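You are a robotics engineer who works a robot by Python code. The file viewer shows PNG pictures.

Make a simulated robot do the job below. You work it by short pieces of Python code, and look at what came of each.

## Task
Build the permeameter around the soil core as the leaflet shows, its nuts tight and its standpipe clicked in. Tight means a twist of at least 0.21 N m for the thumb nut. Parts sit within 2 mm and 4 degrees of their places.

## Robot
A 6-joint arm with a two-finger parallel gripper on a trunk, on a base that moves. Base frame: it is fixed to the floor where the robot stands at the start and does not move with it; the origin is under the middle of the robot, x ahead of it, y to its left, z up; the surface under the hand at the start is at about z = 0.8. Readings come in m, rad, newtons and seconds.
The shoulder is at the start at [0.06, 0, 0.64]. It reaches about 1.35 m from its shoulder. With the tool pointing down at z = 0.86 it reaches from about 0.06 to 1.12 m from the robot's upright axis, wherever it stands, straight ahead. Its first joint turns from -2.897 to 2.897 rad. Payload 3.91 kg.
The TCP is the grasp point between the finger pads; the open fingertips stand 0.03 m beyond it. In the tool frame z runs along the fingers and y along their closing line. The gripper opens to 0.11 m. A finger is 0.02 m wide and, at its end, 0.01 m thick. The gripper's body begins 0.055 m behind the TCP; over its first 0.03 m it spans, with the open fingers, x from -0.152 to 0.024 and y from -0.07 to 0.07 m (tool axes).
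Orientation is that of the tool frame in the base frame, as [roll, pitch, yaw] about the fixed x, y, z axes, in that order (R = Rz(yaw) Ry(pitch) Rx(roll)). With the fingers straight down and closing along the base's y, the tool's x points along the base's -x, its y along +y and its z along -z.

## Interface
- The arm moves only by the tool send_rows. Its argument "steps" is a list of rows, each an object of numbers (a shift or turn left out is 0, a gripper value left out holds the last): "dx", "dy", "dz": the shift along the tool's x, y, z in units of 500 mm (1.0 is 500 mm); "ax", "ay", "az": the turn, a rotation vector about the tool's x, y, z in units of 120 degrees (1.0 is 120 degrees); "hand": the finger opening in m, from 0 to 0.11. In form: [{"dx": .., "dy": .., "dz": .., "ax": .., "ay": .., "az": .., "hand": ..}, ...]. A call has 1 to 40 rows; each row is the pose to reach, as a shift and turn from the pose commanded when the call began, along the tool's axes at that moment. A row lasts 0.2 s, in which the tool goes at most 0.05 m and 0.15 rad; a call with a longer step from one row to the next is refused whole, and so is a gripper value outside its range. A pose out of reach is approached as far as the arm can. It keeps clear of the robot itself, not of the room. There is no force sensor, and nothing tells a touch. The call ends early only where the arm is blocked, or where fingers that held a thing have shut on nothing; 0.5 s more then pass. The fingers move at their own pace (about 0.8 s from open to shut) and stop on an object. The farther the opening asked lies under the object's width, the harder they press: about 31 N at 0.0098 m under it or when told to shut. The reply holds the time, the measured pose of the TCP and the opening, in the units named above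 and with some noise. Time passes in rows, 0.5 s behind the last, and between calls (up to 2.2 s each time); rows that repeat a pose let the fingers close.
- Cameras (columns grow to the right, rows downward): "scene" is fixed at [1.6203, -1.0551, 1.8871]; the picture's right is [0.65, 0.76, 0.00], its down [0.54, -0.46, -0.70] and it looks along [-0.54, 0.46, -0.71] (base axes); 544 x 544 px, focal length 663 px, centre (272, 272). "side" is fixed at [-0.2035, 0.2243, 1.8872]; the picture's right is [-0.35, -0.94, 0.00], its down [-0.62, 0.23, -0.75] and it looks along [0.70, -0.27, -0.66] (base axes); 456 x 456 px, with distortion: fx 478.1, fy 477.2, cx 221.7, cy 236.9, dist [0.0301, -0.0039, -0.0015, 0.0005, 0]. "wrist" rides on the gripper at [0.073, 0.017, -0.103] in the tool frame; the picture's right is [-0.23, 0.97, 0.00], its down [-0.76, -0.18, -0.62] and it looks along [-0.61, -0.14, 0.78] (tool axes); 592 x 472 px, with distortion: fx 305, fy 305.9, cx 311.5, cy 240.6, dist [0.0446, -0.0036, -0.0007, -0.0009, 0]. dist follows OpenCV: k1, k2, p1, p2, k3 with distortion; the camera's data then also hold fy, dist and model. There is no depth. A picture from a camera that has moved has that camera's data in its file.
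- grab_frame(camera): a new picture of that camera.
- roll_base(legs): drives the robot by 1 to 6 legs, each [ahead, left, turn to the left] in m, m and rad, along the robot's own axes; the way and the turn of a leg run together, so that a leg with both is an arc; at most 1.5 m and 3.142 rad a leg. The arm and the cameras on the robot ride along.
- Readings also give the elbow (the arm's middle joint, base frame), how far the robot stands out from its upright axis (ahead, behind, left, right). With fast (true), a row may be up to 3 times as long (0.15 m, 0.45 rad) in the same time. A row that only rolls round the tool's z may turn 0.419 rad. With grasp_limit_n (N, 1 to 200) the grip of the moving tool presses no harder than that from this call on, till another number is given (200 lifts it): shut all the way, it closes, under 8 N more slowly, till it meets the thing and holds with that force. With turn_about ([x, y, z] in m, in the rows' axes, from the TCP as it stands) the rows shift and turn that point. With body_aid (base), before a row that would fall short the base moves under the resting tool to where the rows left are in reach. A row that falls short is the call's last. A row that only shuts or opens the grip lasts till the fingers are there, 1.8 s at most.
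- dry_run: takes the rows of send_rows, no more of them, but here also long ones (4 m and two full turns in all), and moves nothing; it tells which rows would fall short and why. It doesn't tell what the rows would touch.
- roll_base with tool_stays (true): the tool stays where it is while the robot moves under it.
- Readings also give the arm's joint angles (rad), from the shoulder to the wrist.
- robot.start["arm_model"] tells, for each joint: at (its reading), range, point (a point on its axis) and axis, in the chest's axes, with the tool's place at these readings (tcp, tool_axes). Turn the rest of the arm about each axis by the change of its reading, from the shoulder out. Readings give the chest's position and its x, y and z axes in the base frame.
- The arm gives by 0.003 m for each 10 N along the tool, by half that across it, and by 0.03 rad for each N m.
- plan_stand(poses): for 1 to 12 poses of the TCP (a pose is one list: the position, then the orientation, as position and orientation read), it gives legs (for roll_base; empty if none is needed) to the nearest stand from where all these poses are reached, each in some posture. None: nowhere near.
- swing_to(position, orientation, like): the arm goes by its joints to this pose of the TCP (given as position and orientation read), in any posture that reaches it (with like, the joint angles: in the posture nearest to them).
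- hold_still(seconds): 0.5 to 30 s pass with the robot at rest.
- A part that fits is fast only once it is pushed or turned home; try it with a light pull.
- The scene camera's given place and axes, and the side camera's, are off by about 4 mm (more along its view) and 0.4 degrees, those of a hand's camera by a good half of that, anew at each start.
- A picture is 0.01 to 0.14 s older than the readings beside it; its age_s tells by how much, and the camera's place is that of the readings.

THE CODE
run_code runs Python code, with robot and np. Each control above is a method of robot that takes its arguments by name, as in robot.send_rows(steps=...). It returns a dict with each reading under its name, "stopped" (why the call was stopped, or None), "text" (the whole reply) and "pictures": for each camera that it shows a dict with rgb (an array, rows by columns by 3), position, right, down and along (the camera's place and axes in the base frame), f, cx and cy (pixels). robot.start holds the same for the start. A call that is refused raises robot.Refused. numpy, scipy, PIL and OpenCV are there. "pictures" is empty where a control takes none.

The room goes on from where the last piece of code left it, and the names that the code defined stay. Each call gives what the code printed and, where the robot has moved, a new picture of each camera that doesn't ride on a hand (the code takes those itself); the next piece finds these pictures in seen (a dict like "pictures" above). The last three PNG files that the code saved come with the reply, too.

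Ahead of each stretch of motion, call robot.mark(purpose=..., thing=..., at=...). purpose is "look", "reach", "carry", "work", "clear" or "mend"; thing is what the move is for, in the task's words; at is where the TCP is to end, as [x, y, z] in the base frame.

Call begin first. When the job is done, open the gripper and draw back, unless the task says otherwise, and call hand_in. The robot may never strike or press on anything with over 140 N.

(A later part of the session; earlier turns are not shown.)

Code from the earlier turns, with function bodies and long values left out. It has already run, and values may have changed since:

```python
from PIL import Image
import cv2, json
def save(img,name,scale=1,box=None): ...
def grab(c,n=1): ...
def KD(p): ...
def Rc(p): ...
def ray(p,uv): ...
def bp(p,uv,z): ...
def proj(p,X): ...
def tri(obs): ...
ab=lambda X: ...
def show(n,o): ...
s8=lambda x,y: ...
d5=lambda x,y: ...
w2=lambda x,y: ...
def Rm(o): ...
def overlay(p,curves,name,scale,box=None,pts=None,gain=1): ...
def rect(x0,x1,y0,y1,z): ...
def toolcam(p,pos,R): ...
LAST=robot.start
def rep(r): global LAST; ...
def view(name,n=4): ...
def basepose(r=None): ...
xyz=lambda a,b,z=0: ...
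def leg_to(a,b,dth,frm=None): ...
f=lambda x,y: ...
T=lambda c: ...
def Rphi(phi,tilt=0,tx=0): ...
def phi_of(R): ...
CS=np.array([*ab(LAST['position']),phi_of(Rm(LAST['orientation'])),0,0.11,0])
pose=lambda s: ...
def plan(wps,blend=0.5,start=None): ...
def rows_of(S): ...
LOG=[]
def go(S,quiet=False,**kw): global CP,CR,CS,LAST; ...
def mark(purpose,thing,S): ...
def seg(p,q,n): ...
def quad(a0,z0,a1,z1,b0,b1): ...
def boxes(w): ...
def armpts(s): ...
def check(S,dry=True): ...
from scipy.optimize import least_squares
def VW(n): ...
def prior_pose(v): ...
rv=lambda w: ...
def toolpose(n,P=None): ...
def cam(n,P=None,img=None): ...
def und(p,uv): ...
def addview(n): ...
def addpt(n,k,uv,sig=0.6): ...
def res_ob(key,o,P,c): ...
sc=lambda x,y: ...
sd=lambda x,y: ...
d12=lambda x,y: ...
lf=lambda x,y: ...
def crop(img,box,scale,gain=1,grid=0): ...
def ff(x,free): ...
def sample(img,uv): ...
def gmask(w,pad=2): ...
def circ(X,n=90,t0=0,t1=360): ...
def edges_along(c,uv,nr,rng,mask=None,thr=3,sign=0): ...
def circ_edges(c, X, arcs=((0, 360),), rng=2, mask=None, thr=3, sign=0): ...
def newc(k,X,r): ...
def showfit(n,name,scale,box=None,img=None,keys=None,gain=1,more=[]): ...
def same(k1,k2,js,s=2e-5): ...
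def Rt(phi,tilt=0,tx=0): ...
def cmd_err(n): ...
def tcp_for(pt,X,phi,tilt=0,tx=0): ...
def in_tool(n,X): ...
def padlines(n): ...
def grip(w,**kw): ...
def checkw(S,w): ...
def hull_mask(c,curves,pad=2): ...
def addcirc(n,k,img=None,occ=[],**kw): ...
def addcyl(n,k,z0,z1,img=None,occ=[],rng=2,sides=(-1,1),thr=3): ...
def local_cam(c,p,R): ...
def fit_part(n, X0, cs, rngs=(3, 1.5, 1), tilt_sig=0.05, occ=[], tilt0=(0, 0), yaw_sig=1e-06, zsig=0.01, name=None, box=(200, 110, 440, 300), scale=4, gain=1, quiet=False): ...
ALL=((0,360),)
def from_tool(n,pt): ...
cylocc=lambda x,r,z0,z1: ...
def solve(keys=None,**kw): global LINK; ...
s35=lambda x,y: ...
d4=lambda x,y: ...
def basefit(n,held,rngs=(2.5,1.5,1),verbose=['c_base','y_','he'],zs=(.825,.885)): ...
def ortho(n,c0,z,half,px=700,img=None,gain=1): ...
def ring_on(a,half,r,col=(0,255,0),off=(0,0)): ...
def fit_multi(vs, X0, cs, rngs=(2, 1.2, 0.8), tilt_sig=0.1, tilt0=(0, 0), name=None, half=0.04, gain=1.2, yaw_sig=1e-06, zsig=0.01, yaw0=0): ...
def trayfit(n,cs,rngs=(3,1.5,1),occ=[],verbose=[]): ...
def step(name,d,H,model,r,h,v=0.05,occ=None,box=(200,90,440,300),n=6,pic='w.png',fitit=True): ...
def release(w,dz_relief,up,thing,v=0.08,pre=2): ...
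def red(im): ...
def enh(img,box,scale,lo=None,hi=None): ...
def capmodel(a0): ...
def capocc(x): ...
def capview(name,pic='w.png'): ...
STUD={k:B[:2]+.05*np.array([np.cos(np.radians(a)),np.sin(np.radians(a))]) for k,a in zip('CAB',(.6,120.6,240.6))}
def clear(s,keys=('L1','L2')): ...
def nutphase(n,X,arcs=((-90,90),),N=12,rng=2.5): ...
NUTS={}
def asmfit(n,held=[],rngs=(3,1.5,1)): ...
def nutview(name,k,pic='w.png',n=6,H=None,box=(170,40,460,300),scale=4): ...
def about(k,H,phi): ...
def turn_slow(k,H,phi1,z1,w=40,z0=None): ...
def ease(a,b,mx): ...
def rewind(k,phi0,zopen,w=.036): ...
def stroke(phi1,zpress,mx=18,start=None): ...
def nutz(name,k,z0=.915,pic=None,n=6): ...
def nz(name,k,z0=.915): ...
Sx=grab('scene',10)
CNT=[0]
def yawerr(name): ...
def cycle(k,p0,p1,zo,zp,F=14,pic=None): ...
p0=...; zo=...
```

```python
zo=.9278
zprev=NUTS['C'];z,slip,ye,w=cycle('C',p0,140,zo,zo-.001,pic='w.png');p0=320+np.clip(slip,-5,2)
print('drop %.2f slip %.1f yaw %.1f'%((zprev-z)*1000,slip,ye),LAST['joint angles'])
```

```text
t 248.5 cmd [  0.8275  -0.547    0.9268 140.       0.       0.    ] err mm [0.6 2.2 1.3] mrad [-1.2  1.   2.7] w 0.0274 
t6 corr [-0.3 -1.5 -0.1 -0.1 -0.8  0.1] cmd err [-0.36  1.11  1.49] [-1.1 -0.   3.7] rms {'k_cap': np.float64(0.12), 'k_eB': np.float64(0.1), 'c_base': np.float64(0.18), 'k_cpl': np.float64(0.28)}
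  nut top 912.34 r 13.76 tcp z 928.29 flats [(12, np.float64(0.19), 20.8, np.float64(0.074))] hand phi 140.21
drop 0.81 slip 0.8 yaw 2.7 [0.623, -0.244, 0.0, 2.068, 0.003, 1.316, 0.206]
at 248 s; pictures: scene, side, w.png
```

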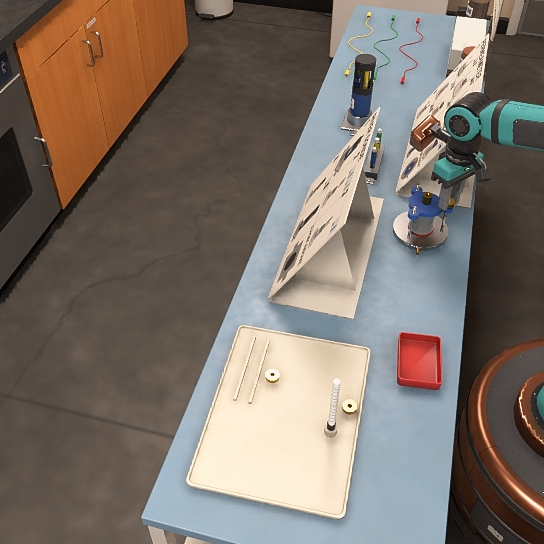

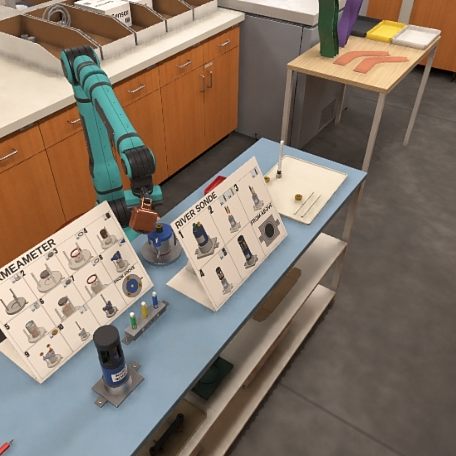

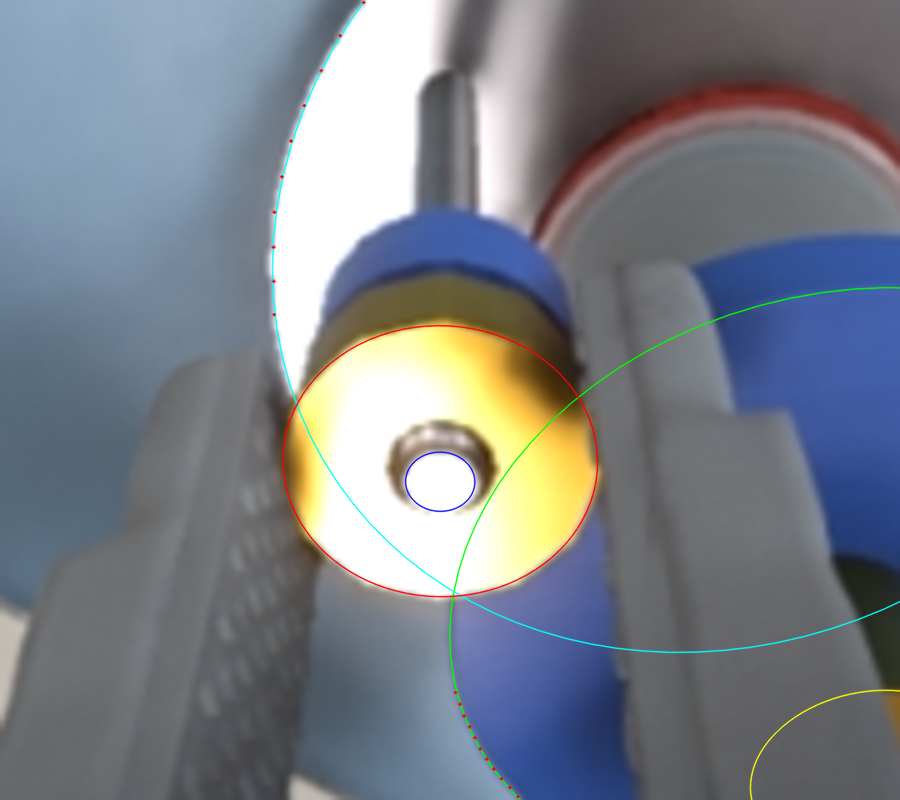

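```python
S=rewind('C',p0,.9276);mark('work','thumb nut',S)
print(cycle('C',p0,230.8,.9276,.9267,pic='w.png'))
```

```text
t 254.0 cmd [  0.8275  -0.547    0.9267 230.8      0.       0.    ] err mm [0.4 1.8 1.4] mrad [ 0.8 -5.3  4.9] w 0.0274 
t7 corr [-0.4  0.3 -1.1 -1.4  0.7 -1.3] cmd err [-0.19  1.83  0.76] [-1.  -4.4  3.2] rms {'k_cap': np.float64(0.21), 'k_eA': np.float64(0.53), 'c_base': np.float64(0.25)}
  nut top 910.54 r 13.71 tcp z 927.46 flats [(12, np.float64(0.159), 20.4, np.float64(0.095))] hand phi 230.98
(np.float64(0.910541683864674), -0.4000000000000057, np.float64(4.942126517135784), 0.0274)
at 254 s; pictures: scene, side, w.png
```

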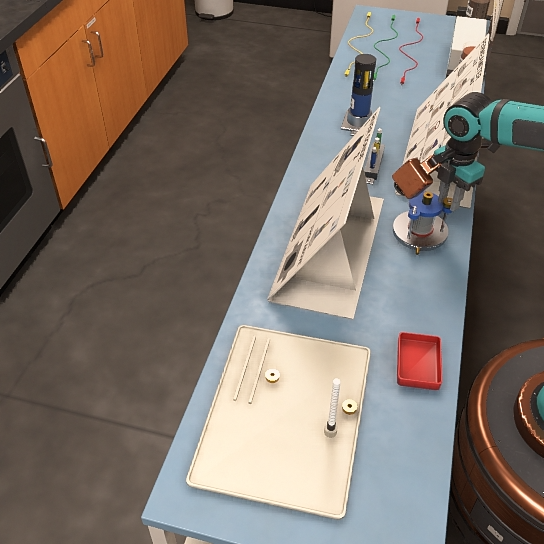

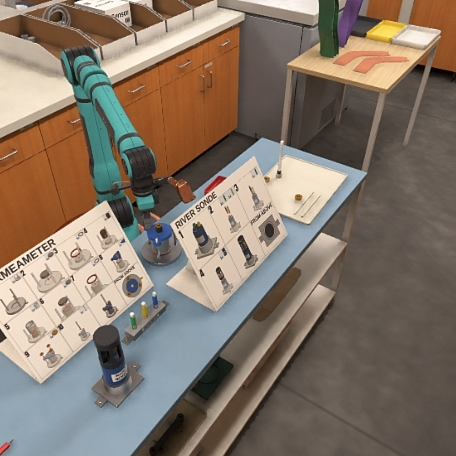

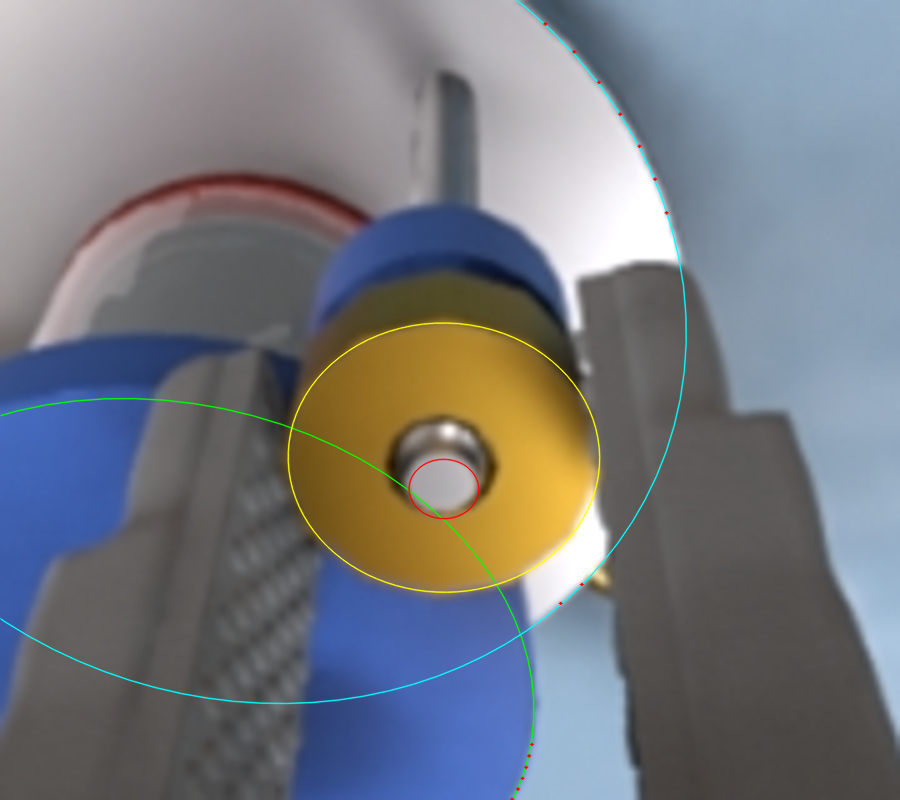

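```python
def more(k,p1,zp=None,F=14,pic=None,mx=18):
    CNT[0]+=1;nm='t%d'%CNT[0]
    S=stroke(p1,CS[2] if zp is None else zp,mx=mx);go(S,quiet=True,grasp_limit_n=F)
    z=nutz(nm,k,NUTS[k]-.0002,pic=pic,n=5);ph=nutphase(nm,np.r_[STUD[k],z],arcs=ALL,rng=1.5)[0][2]
    slip=(ph-p1+15)%30-15
    return z,slip,LOG[-1]['er'][2],LAST['width']
print(more('C',140.8,pic='w.png'))
for L in LOG[-14:]: print(np.round(L['cs'][[2,3,5]],4),np.round(L['e'],1),np.round(L['er'],1),L['r']['width'])
```

```text
t 255.7 cmd [  0.8275  -0.547    0.9267 140.8      0.       0.    ] err mm [0.6 2.2 1.1] mrad [ 0.7  3.3 -4.3] w 0.0274 
t8 corr [-0.1 -1.5 -1.3 -0.2 -0.1  1. ] cmd err [-0.38  1.29 -0.48] [-0.1  3.6 -3.8] rms {'k_cap': np.float64(0.29), 'k_eB': np.float64(0.11), 'c_base': np.float64(0.2)}
  nut top 910.22 r 13.71 tcp z 926.22 flats [(12, np.float64(0.202), 20.7, np.float64(0.096))] hand phi 140.58
(np.float64(0.9102222341490606), -0.10000000000000853, np.float64(-4.251956387799567), 0.0274)
[  0.9322 320.       0.    ] [0.4 2.6 1.5] [ 1.7  1.1 -2.9] 0.0271
[  0.9287 320.       0.    ] [0.4 2.6 5. ] [ 1.7  1.1 -2.9] 0.0271
[  0.93 230.     0.  ] [-0.9  1.6  4.3] [1.  1.2 3.9] 0.0271
[  0.9295 140.       0.    ] [0.  2.4 3.3] [5.3 0.8 4.7] 0.0271
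[  0.932 320.      0.036] [1.1 1.3 0.8] [-2.6  0.9  1.1] 0.0363
[  0.929 140.      0.   ] [0.2 2.2 3.3] [ 3.3 -0.1  5.7] 0.0271
[  0.9298 140.       0.    ] [-0.5  2.1 -0.2] [-5.3 -0.8  1.7] 0.0274
[  0.9292 140.       0.    ] [-0.1  1.7  0. ] [-3.3  0.1  3.7] 0.0274
[  0.928 140.      0.   ] [0.2 2.9 1. ] [-4.7  0.   1.7] 0.0275
[  0.9274 140.       0.    ] [0.4 2.8 1.5] [-1.1  7.4  0.7] 0.0274
[  0.9268 140.       0.    ] [-0.7  2.7  2. ] [ 0.8  1.9 -0.3] 0.0274
[  0.9268 140.       0.    ] [0.6 2.2 1.3] [-1.2  1.   2.7] 0.0274
[  0.9267 230.8      0.    ] [0.4 1.8 1.4] [ 0.8 -5.3  4.9] 0.0274
[  0.9267 140.8      0.    ] [0.6 2.2 1.1] [ 0.7  3.3 -4.3] 0.0274
at 256 s; pictures: scene, side, w.png
```

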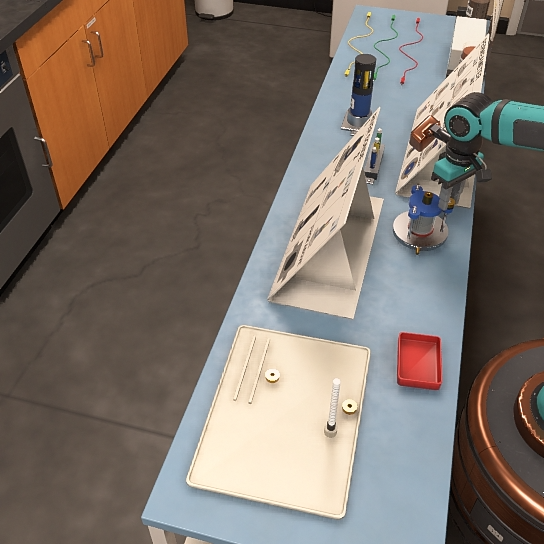

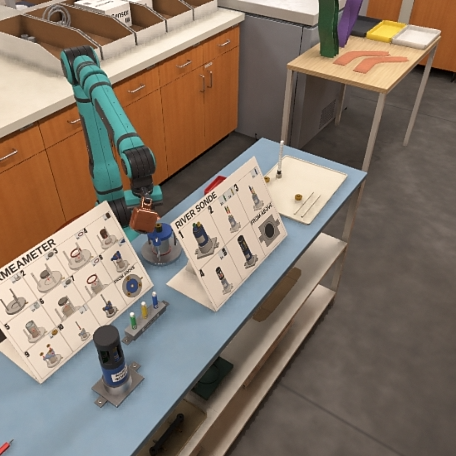

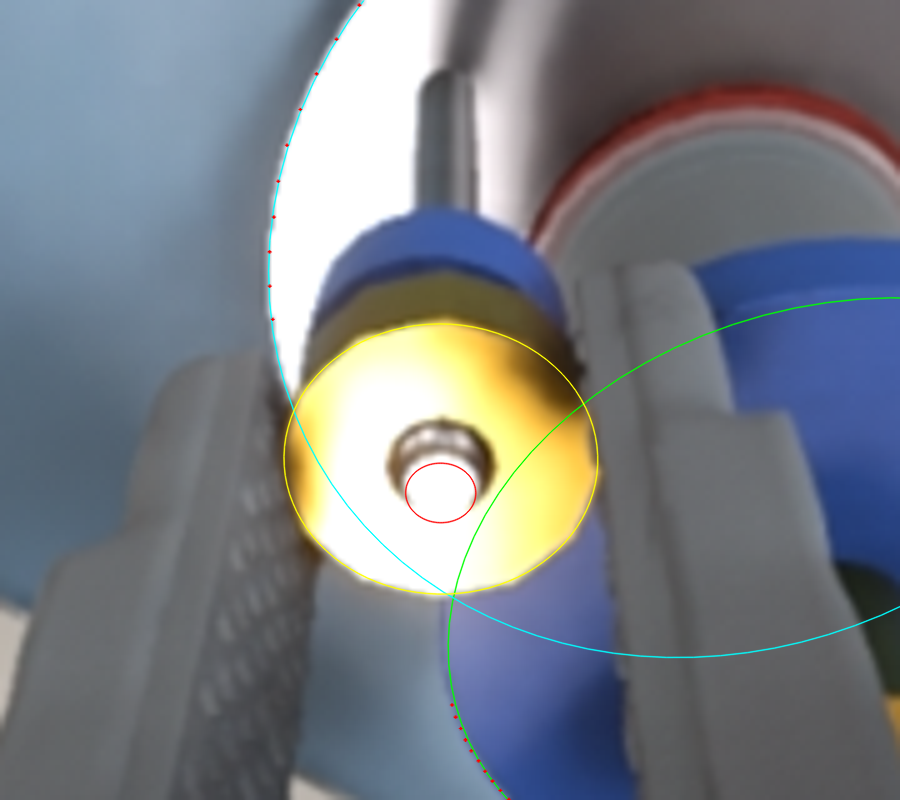

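```python
print([k for k in VW if k.startswith('t')], VW['t8'].keys())
ims=[]
for nm in ['t3','t4','t5','t6','t8']:
    im=VW[nm]['rgb'] if 'rgb' in VW[nm] else VW[nm]['img']
    c=np.clip(np.asarray(im,float)[140:240,270:350],0,255).astype(np.uint8)
    ims.append(cv2.resize(c,None,fx=4,fy=4,interpolation=cv2.INTER_CUBIC))
from PIL import Image
Image.fromarray(np.hstack(ims)).save('w.png')
```

```text
Traceback (most recent call last):
  File "code95", line 1, in <module>
    print([k for k in VW if k.startswith('t')], VW['t8'].keys())
                      ^^
TypeError: 'function' object is not iterable
at 256 s; pictures: none, as the robot has not moved
```

```python
def strip(names,box=(270,140,350,240),sc=4,name='w.png'):
    ims=[]
    for nm in names:
        im=VW(nm)['img']['rgb']
        c=np.clip(np.asarray(im,float)[box[1]:box[3],box[0]:box[2]],0,255).astype(np.uint8)
        ims.append(cv2.resize(c,None,fx=sc,fy=sc,interpolation=cv2.INTER_CUBIC))
    Image.fromarray(np.hstack(ims)).save(name)
strip(['t2','t4','t6','t8'],sc=5)
```

```text
at 256 s; pictures: w.png
```

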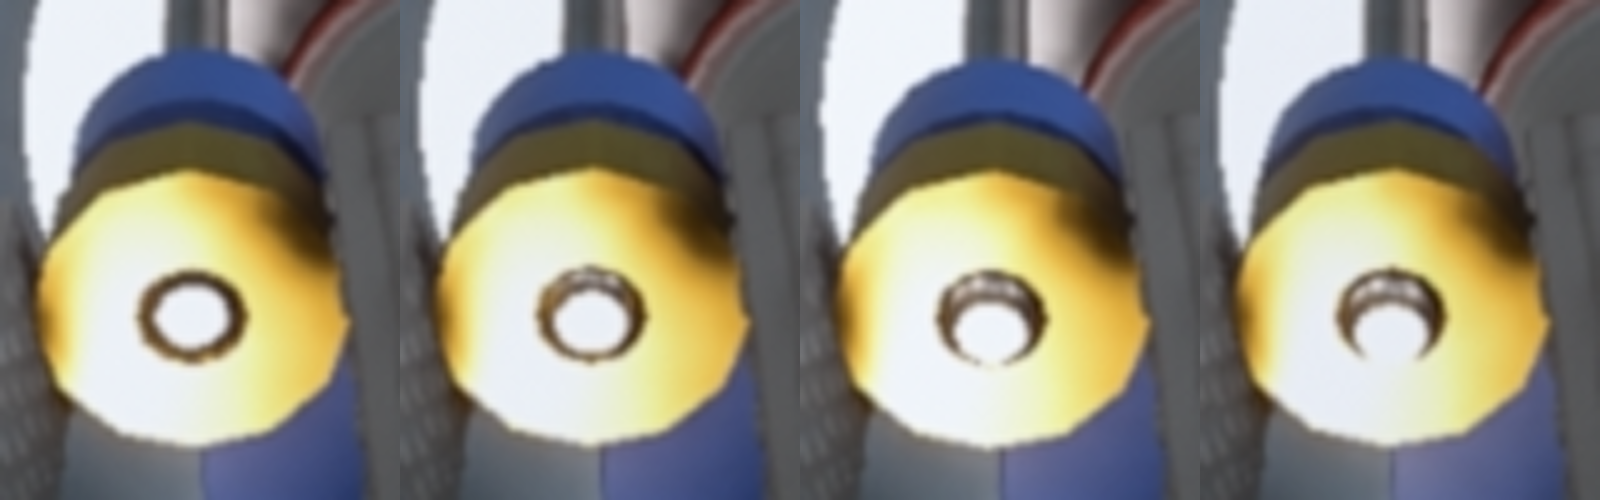

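```python
from scipy import ndimage as ndi
def lum(nm): return np.asarray(VW(nm)['img']['rgb'],float)
def prof(nm,x0,y0,y1,ch=2,w=2):
    im=lum(nm)[:,:,ch];ys=np.arange(y0,y1,.1)
    return ys,np.mean([ndi.map_coordinates(im,[ys,np.full_like(ys,x0+d)],order=3) for d in np.linspace(-w,w,5)],axis=0)
for nm in ['t1','t2','t3','t4','t5','t6','t8']:
    ys,pf=prof(nm,308,145,235,ch=2,w=1.5);g=np.gradient(pf)
    from scipy.signal import find_peaks
    pk,_=find_peaks(np.abs(g),height=1.0,distance=12)
    print(nm,[(round(ys[i],1),int(g[i]*10)) for i in pk])
```

```text
t1 [(np.float64(148.0), 16), (np.float64(158.4), -22), (np.float64(164.6), -13), (np.float64(173.2), 38), (np.float64(181.1), 11), (np.float64(184.2), 10), (np.float64(192.9), -83), (np.float64(195.2), 108), (np.float64(207.7), -117), (np.float64(211.5), 93), (np.float64(228.3), -51)]
t2 [(np.float64(149.2), 15), (np.float64(159.5), -19), (np.float64(165.3), -12), (np.float64(173.8), 38), (np.float64(179.8), 10), (np.float64(181.9), 10), (np.float64(193.6), -87), (np.float64(196.6), 93), (np.float64(209.2), -90), (np.float64(212.4), 94), (np.float64(228.6), -60)]
t3 [(np.float64(149.2), 15), (np.float64(159.7), -19), (np.float64(165.0), -12), (np.float64(173.6), 28), (np.float64(180.0), 12), (np.float64(183.2), 11), (np.float64(193.4), -62), (np.float64(195.3), -18), (np.float64(197.5), 99), (np.float64(210.0), -88), (np.float64(212.4), 102), (np.float64(228.7), -57)]
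t4 [(np.float64(149.5), 16), (np.float64(160.3), -20), (np.float64(164.7), -12), (np.float64(173.5), 40), (np.float64(182.2), 10), (np.float64(184.1), 10), (np.float64(192.6), -60), (np.float64(194.5), 29), (np.float64(195.8), -29), (np.float64(197.7), 78), (np.float64(209.9), -81), (np.float64(211.9), 75), (np.float64(228.5), -55)]
t5 [(np.float64(150.0), 15), (np.float64(160.7), -26), (np.float64(164.6), -12), (np.float64(173.4), 41), (np.float64(180.6), 10), (np.float64(182.5), 10), (np.float64(192.8), -70), (np.float64(194.7), 55), (np.float64(196.5), -33), (np.float64(198.5), 89), (np.float64(210.4), -75), (np.float64(212.4), 57), (np.float64(228.5), -54)]
t6 [(np.float64(151.0), 16), (np.float64(161.8), -26), (np.float64(165.4), -13), (np.float64(174.2), 36), (np.float64(181.6), 11), (np.float64(183.3), 11), (np.float64(193.5), -92), (np.float64(195.6), 42), (np.float64(198.0), -37), (np.float64(200.3), 82), (np.float64(211.6), -15), (np.float64(213.7), 10), (np.float64(228.9), -55)]
t8 [(np.float64(150.7), 16), (np.float64(160.8), -23), (np.float64(164.7), -12), (np.float64(173.7), 38), (np.float64(180.2), 10), (np.float64(193.3), -80), (np.float64(195.5), 51), (np.float64(198.3), -36), (np.float64(200.5), 73), (np.float64(228.5), -57)]
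at 256 s; pictures: none, as the robot has not moved
```

```python
print(cycle('C',320.8,215.8,.9276,.9268,pic='w.png'))
```

```text
t 261.5 cmd [  0.8275  -0.547    0.9268 215.8      0.       0.    ] err mm [0.4 1.8 1.4] mrad [-3.5 -1.3  2.8] w 0.0274 
t9 corr [-0.2  0.2 -0.1 -2.1 -0.8 -0.1] cmd err [-0.43  1.95  1.26] [-6.  -1.   1.7] rms {'k_cpl': np.float64(0.14), 'c_base': np.float64(0.24)}
  nut top 910.57 r 13.55 tcp z 928.06 flats [(12, np.float64(0.164), 6.3, np.float64(0.082))] hand phi 215.90
(np.float64(0.9105658097834475), 0.5, np.float64(2.7505046872571466), 0.0274)
at 262 s; pictures: scene, side, w.png
```

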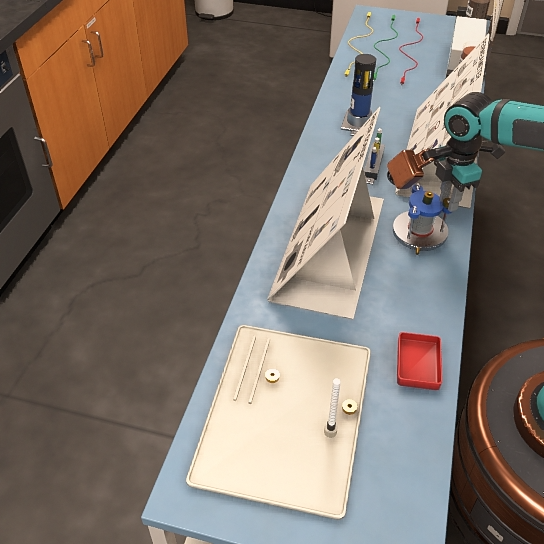

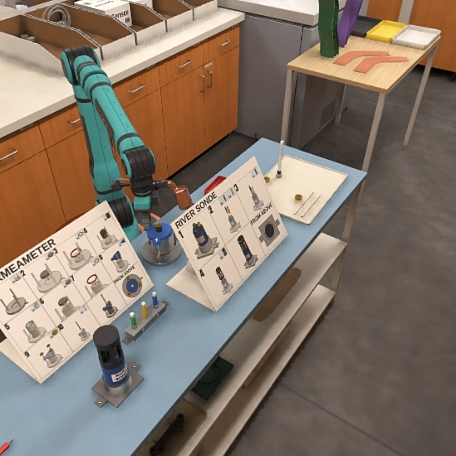

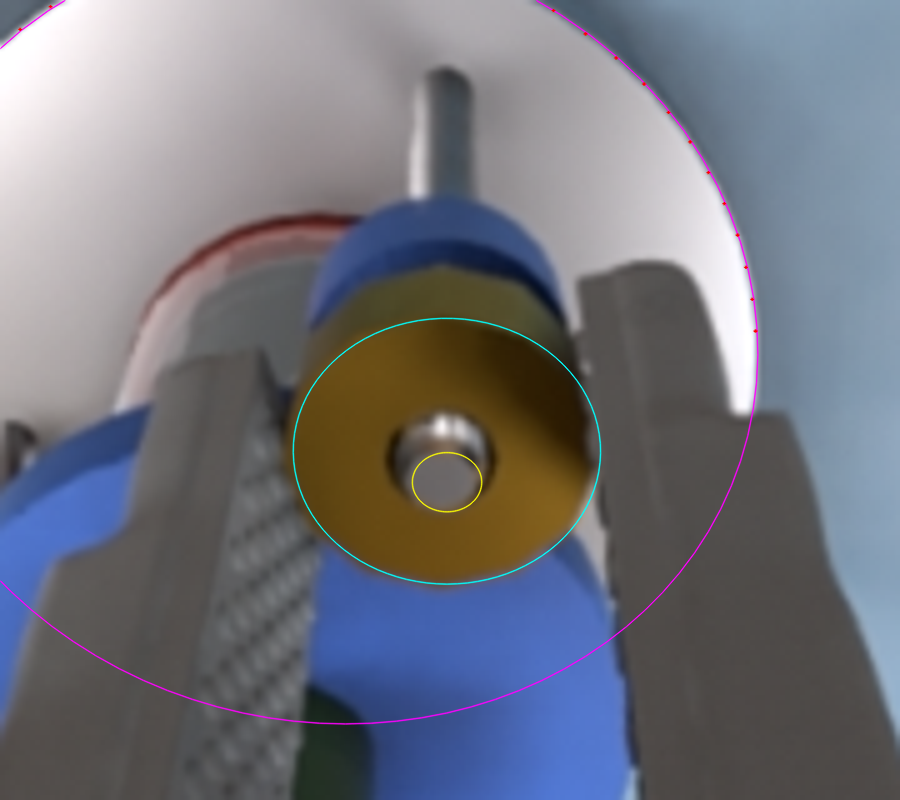

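```python
print(more('C',140.8))
def edges(nm):
    ys,pf=prof(nm,308,145,235,ch=2,w=1.5);g=np.gradient(pf);pk,_=find_peaks(np.abs(g),height=1.0,distance=12)
    print(nm,[(round(float(ys[i]),1),int(g[i]*10)) for i in pk])
edges('t8');edges('t10');strip(['t4','t6','t8','t10'],sc=5)
```

```text
t 263.3 cmd [  0.8275  -0.547    0.9268 140.8      0.       0.    ] err mm [0.4 2.3 1.1] mrad [-0.7  3.2  0.7] w 0.0274 
t10 corr [ 0.1 -0.8 -0.3 -1.2  0.  -0.1] cmd err [-0.54  1.95  0.56] [-2.3  2.3  1.7] rms {'k_eB': np.float64(0.31), 'c_base': np.float64(0.39)}
  nut top 911.24 r 13.66 tcp z 927.36 flats [(12, np.float64(0.157), 21.7, np.float64(0.085))] hand phi 140.90
(np.float64(0.9112428055219438), 0.8999999999999915, np.float64(0.7482425291344971), 0.0274)
t8 [(150.7, 16), (160.8, -23), (164.7, -12), (173.7, 38), (180.2, 10), (193.3, -80), (195.5, 51), (198.3, -36), (200.5, 73), (228.5, -57)]
t10 [(150.6, 15), (159.7, -21), (163.7, -12), (170.3, -10), (172.4, 52), (191.7, -71), (193.9, 27), (198.0, -39), (200.3, 85), (227.4, -51)]
at 263 s; pictures: scene, side, w.png
```

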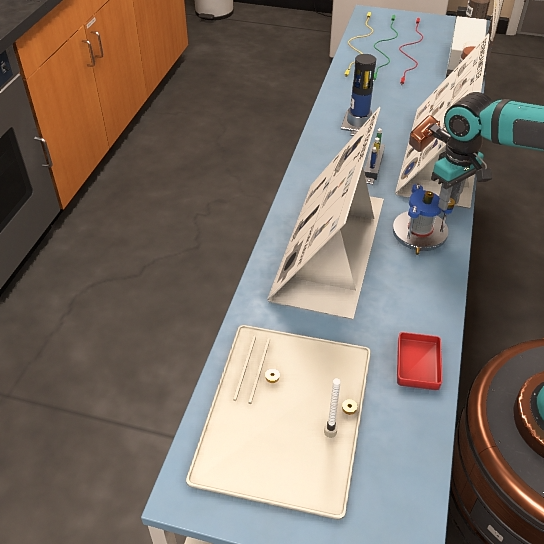

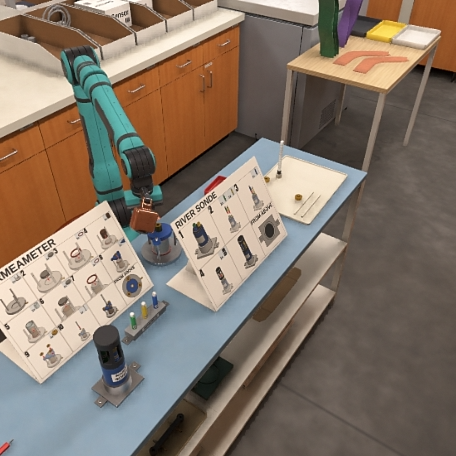

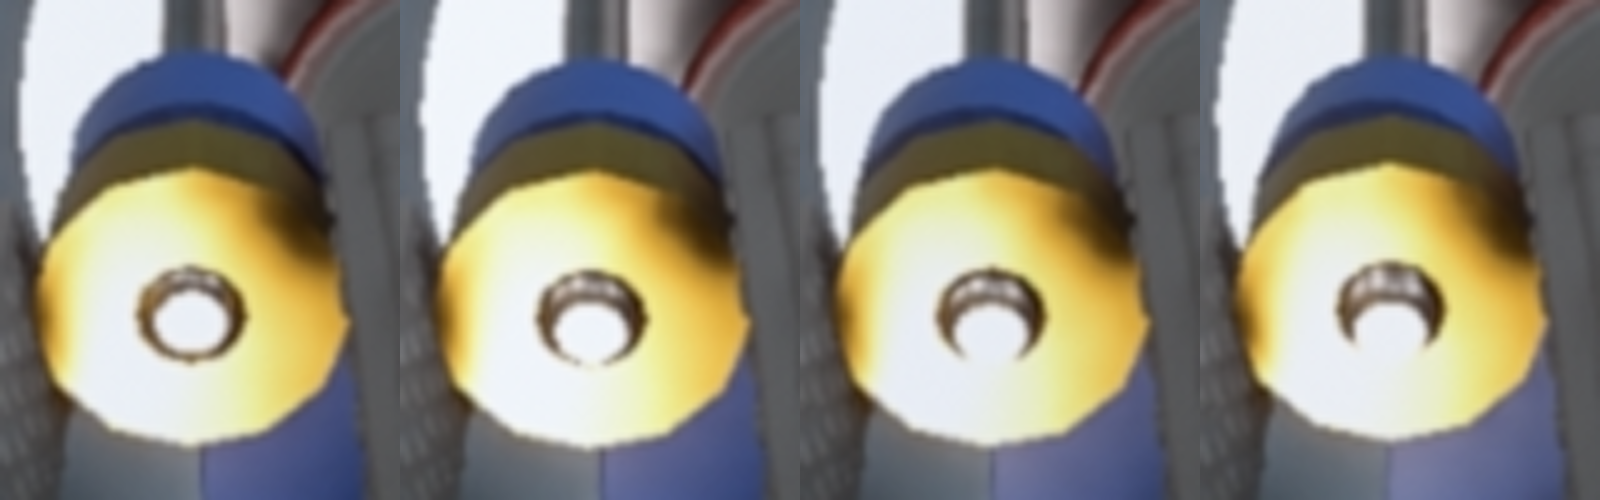

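```python
print(cycle('C',321.5,147,.9274,.9267))
edges('t11');strip(['t6','t8','t10','t11'],sc=5)
```

```text
t 270.0 cmd [  0.8275  -0.547    0.9267 147.       0.       0.    ] err mm [0.7 1.8 1.3] mrad [3.8 1.1 3.5] w 0.0269 
t11 corr [-0.3 -0.9 -0.3 -1.5  0.3  0. ] cmd err [0.05 1.34 1.41] [2.3 1.2 3.7] rms {'k_eB': np.float64(0.47), 'c_base': np.float64(0.25)}
  nut top 910.87 r 13.71 tcp z 928.11 flats [(12, np.float64(0.161), 19.3, np.float64(0.101))] hand phi 147.21
(np.float64(0.9108670208663044), -7.700000000000003, np.float64(3.5313433060374537), 0.0269)
t11 [(150.7, 13), (159.4, -20), (173.6, 45), (192.3, -71), (193.8, 30), (196.2, 15), (198.5, -33), (200.9, 76), (227.2, -27)]
at 270 s; pictures: scene, side, w.png
```

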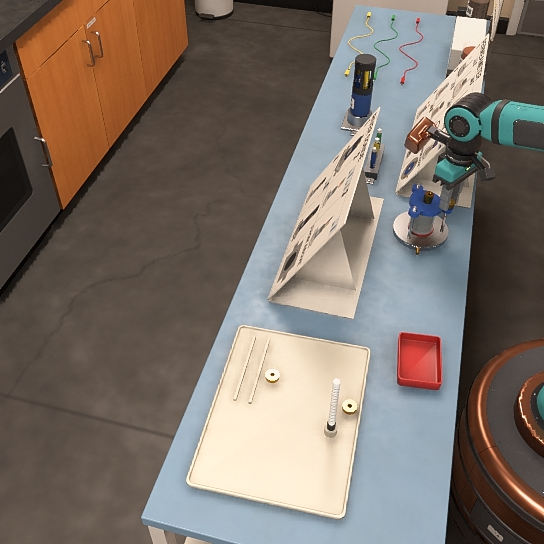

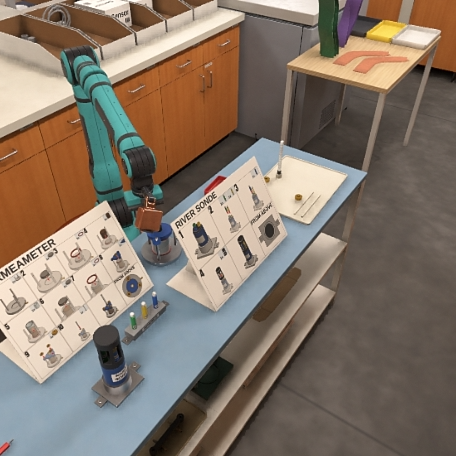

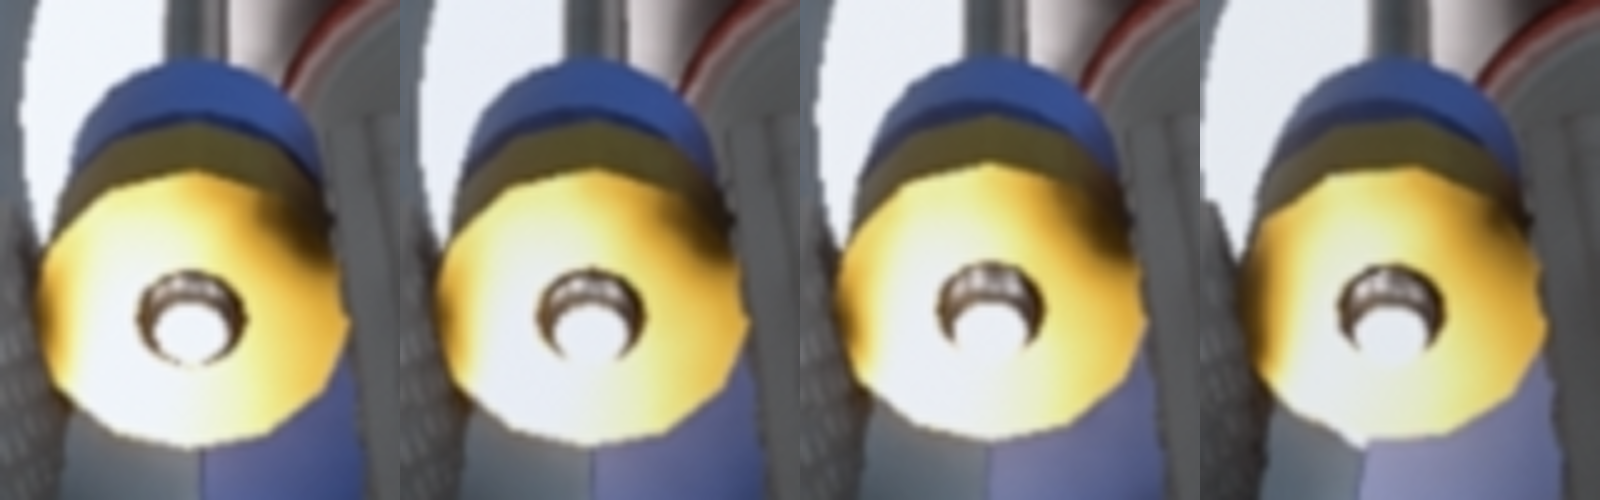

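```python
S=rewind('C',199.3,.9270);S=np.r_[S,S[-1:]];S=np.r_[S,stroke(184.3,.9270,mx=6,start=S[-1])]
mark('work','thumb nut',S);go(S,quiet=False,grasp_limit_n=200)
def meas(k,pic=None):
    CNT[0]+=1;nm='t%d'%CNT[0]
    z=nutz(nm,k,NUTS[k],pic=pic,n=8);ph=nutphase(nm,np.r_[STUD[k],z],arcs=ALL,rng=1.5)[0][2]
    print(nm,'slip',round((ph-CS[3]+15)%30-15,1));return nm
meas('C',pic='w.png')
```

```text
t 273.7 cmd [  0.8275  -0.547    0.927  184.3      0.       0.    ] err mm [0.5 1.9 1.2] mrad [-1.6 -0.1  8.5] w 0.026 [0.623, -0.244, 0.0, 2.068, 0.003, 1.316, -0.572]
t12 corr [ 0.  -1.   0.3  0.3 -0.7  0.3] cmd err [-0.45  1.03  1.93] [-1.4 -0.3  8.1] rms {'k_cpl': np.float64(0.63), 'c_base': np.float64(0.22)}
  nut top 911.16 r 13.56 tcp z 928.93 flats [(12, np.float64(0.169), 4.9, np.float64(0.055))] hand phi 184.77
t12 slip 0.6
at 274 s; pictures: scene, side, w.png
```

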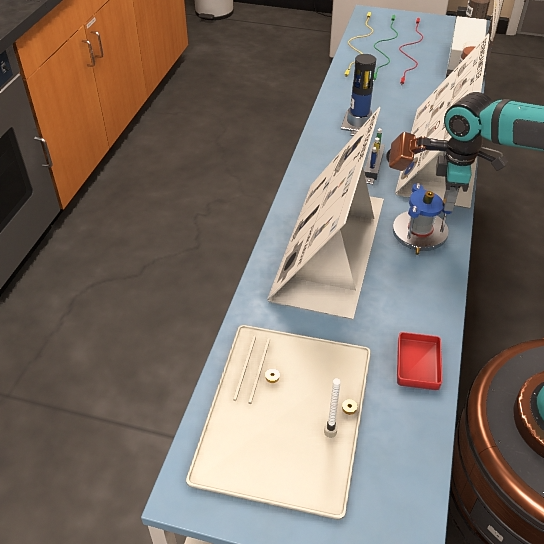

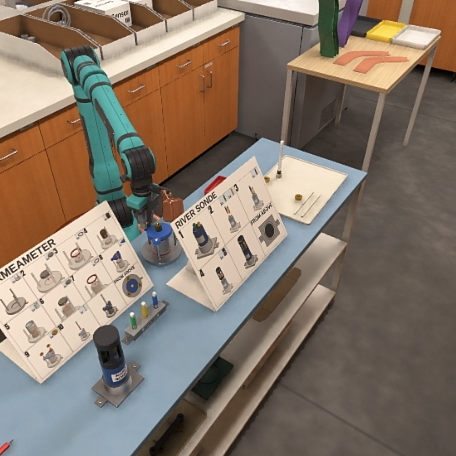

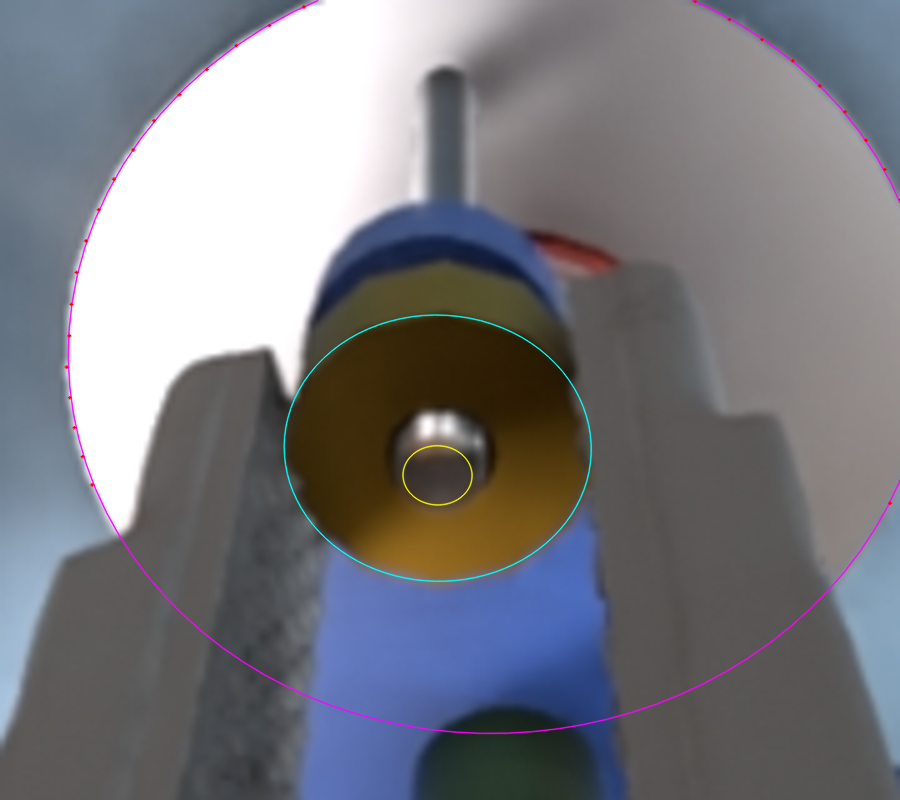

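```python
go(stroke(169.3,.9270,mx=6));meas('C',pic='w.png')
```

```text
t 274.9 cmd [  0.8275  -0.547    0.927  169.3      0.       0.    ] err mm [0.6 1.9 1.2] mrad [-2.2  2.4  8.3] w 0.026 [0.623, -0.244, 0.0, 2.068, 0.003, 1.316, -0.309]
t13 corr [-0.4 -1.2  0.1 -0.9  0.4  0.4] cmd err [-0.33  1.31  0.96] [-3.1  2.4  8.2] rms {'c_base': np.float64(0.1)}
  nut top 910.14 r 13.61 tcp z 927.96 flats [(12, np.float64(0.17), 19.9, np.float64(0.059))] hand phi 169.77
t13 slip 0.6
at 275 s; pictures: scene, side, w.png
```

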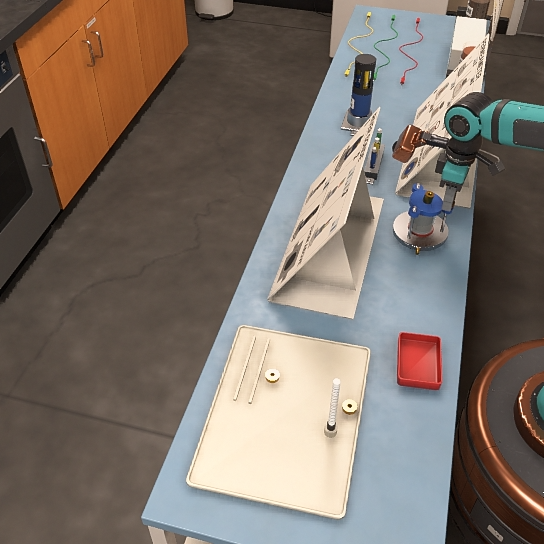

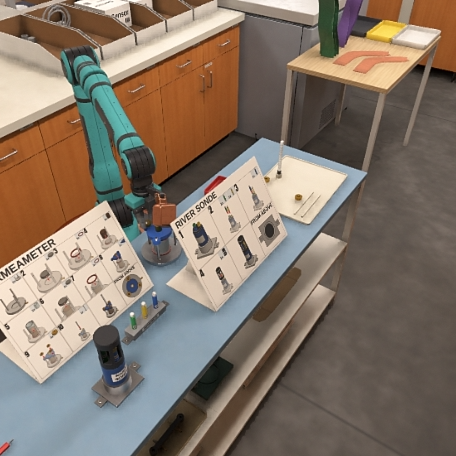

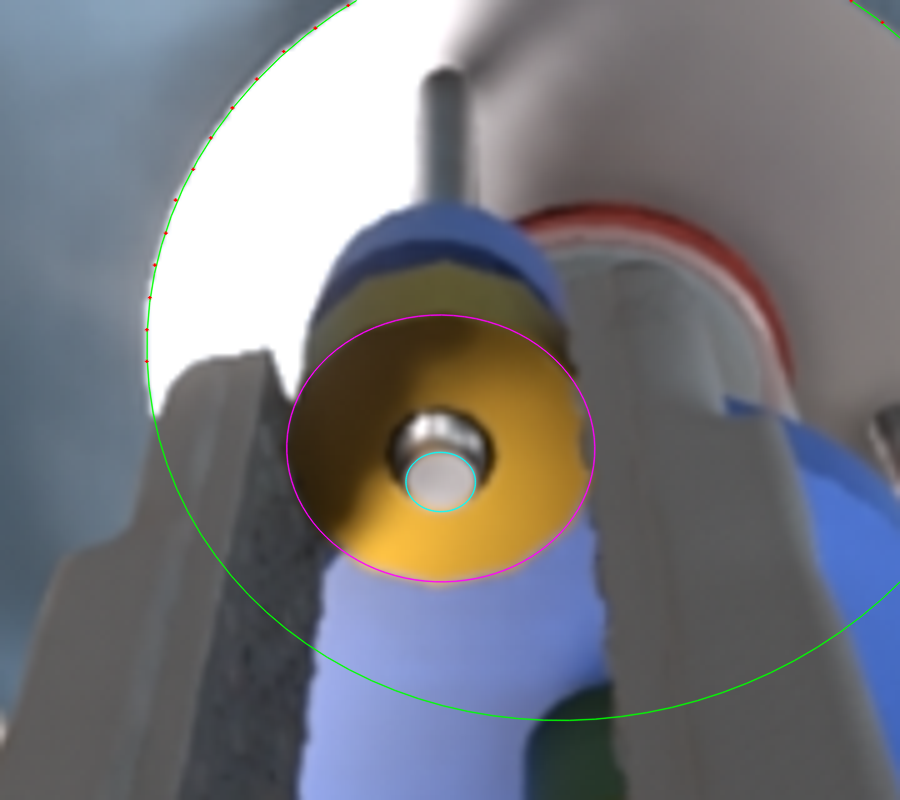

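```python
for L in LOG[-20:]:
    j=L['r']['joint angles'];y=(j[0]-j[6]-np.radians(L['cs'][3]))
    print(np.round(L['cs'][[2,3,5]],4),np.round(L['er'],1),L['r']['width'],j,round(y*1000+2030,1))
```

```text
[  0.9357 320.       0.    ] [ 0.5 -0.4 -2.9] 0.0271 [0.623, -0.244, 0.0, 2.051, 0.0, 1.333, -2.927] -5.1
[  0.9322 320.       0.    ] [ 1.7  1.1 -2.9] 0.0271 [0.623, -0.244, 0.0, 2.058, 0.0, 1.326, -2.929] -3.1
[  0.9287 320.       0.    ] [ 1.7  1.1 -2.9] 0.0271 [0.623, -0.244, 0.0, 2.058, 0.0, 1.326, -2.929] -3.1
[  0.93 230.     0.  ] [1.  1.2 3.9] 0.0271 [0.625, -0.246, 0.0, 2.059, 0.002, 1.325, -1.367] 7.7
[  0.9295 140.       0.    ] [5.3 0.8 4.7] 0.0271 [0.62, -0.248, 0.0, 2.061, -0.003, 1.321, 0.209] -2.5
[  0.932 320.      0.036] [-2.6  0.9  1.1] 0.0363 [0.623, -0.246, 0.0, 2.059, 0.002, 1.326, -2.934] 1.9
[  0.929 140.      0.   ] [ 3.3 -0.1  5.7] 0.0271 [0.621, -0.244, 0.0, 2.059, -0.002, 1.323, 0.208] -0.5
[  0.9298 140.       0.    ] [-5.3 -0.8  1.7] 0.0274 [0.625, -0.244, 0.0, 2.061, 0.003, 1.323, 0.208] 3.5
[  0.9292 140.       0.    ] [-3.3  0.1  3.7] 0.0274 [0.623, -0.246, 0.0, 2.063, 0.003, 1.321, 0.206] 3.5
[  0.928 140.      0.   ] [-4.7  0.   1.7] 0.0275 [0.625, -0.244, 0.0, 2.065, 0.003, 1.319, 0.204] 7.5
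[  0.9274 140.       0.    ] [-1.1  7.4  0.7] 0.0274 [0.625, -0.246, 0.0, 2.066, 0.003, 1.314, 0.208] 3.5
[  0.9268 140.       0.    ] [ 0.8  1.9 -0.3] 0.0274 [0.621, -0.246, 0.0, 2.066, 0.0, 1.314, 0.213] -5.5
[  0.9268 140.       0.    ] [-1.2  1.   2.7] 0.0274 [0.623, -0.244, 0.0, 2.068, 0.003, 1.316, 0.206] 3.5
[  0.9267 230.8      0.    ] [ 0.8 -5.3  4.9] 0.0274 [0.621, -0.243, 0.0, 2.066, -0.002, 1.319, -1.375] -2.2
[  0.9267 140.8      0.    ] [ 0.7  3.3 -4.3] 0.0274 [0.623, -0.246, 0.0, 2.07, 0.002, 1.312, 0.201] -5.4
[  0.9268 215.8      0.    ] [-3.5 -1.3  2.8] 0.0274 [0.625, -0.243, 0.0, 2.066, 0.003, 1.318, -1.117] 5.6
[  0.9268 140.8      0.    ] [-0.7  3.2  0.7] 0.0274 [0.625, -0.244, 0.0, 2.068, 0.003, 1.314, 0.192] 5.6
[  0.9267 147.       0.    ] [3.8 1.1 3.5] 0.0269 [0.621, -0.244, 0.0, 2.068, -0.002, 1.314, 0.087] -1.6
[  0.927 184.3     0.   ] [-1.6 -0.1  8.5] 0.026 [0.623, -0.244, 0.0, 2.068, 0.003, 1.316, -0.572] 8.4
[  0.927 169.3     0.   ] [-2.2  2.4  8.3] 0.026 [0.623, -0.244, 0.0, 2.068, 0.003, 1.316, -0.309] 7.2
at 275 s; pictures: none, as the robot has not moved
```

```python
go(stroke(149.3,.9270,mx=6));meas('C',pic='w.png')
```

```text
t 276.4 cmd [  0.8275  -0.547    0.927  149.3      0.       0.    ] err mm [0.6 2.  1.2] mrad [-0.9  1.7 11.4] w 0.0261 [0.623, -0.244, 0.0, 2.068, 0.002, 1.316, 0.035]
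t14 corr [-0.8 -1.  -1.   0.   0.5  0.8] cmd err [-0.19  1.05  0.78] [-1.4  1.6 12.4] rms {'k_eB': np.float64(0.18), 'c_base': np.float64(0.18)}
  nut top 909.60 r 13.81 tcp z 927.78 flats [(12, np.float64(0.181), 0.3, np.float64(0.1))] hand phi 150.01
t14 slip 1.0
at 276 s; pictures: scene, side, w.png
```

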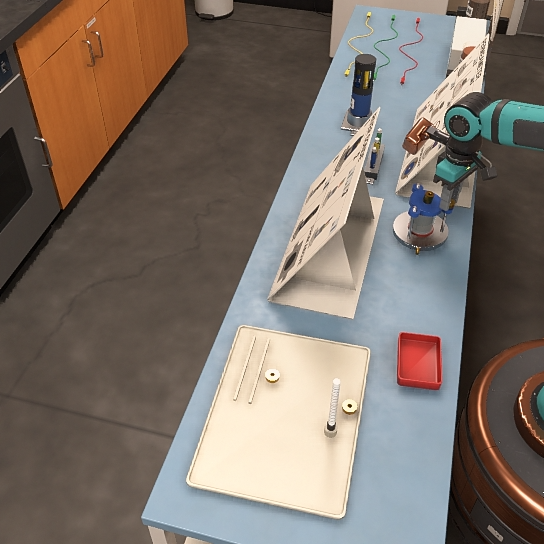

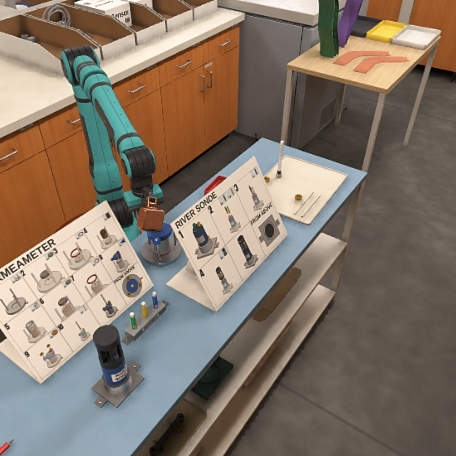

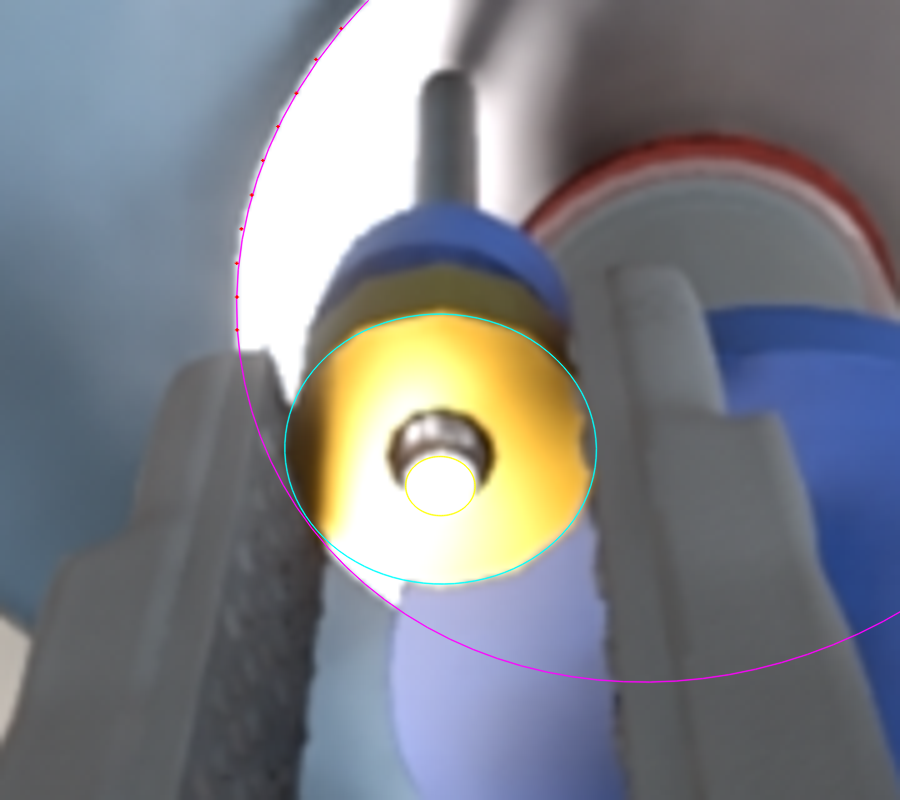

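```python
go(stroke(137.3,.9270,mx=6));meas('C',pic='w.png')
```

```text
t 277.5 cmd [  0.8275  -0.547    0.927  137.3      0.       0.    ] err mm [0.6 2.  1.1] mrad [-0.5  1.8 13.8] w 0.0261 [0.623, -0.244, 0.0, 2.068, 0.002, 1.316, 0.243]
t15 corr [-0.3 -1.2 -0.2 -0.7  0.2  0.4] cmd err [-0.12  1.39  1.44] [-1.   1.1 13.3] rms {'c_base': np.float64(0.28)}
  nut top 910.54 r 13.84 tcp z 928.44 flats [(12, np.float64(0.166), 18.2, np.float64(0.084))] hand phi 138.06
t15 slip 0.9
at 277 s; pictures: scene, side, w.png
```

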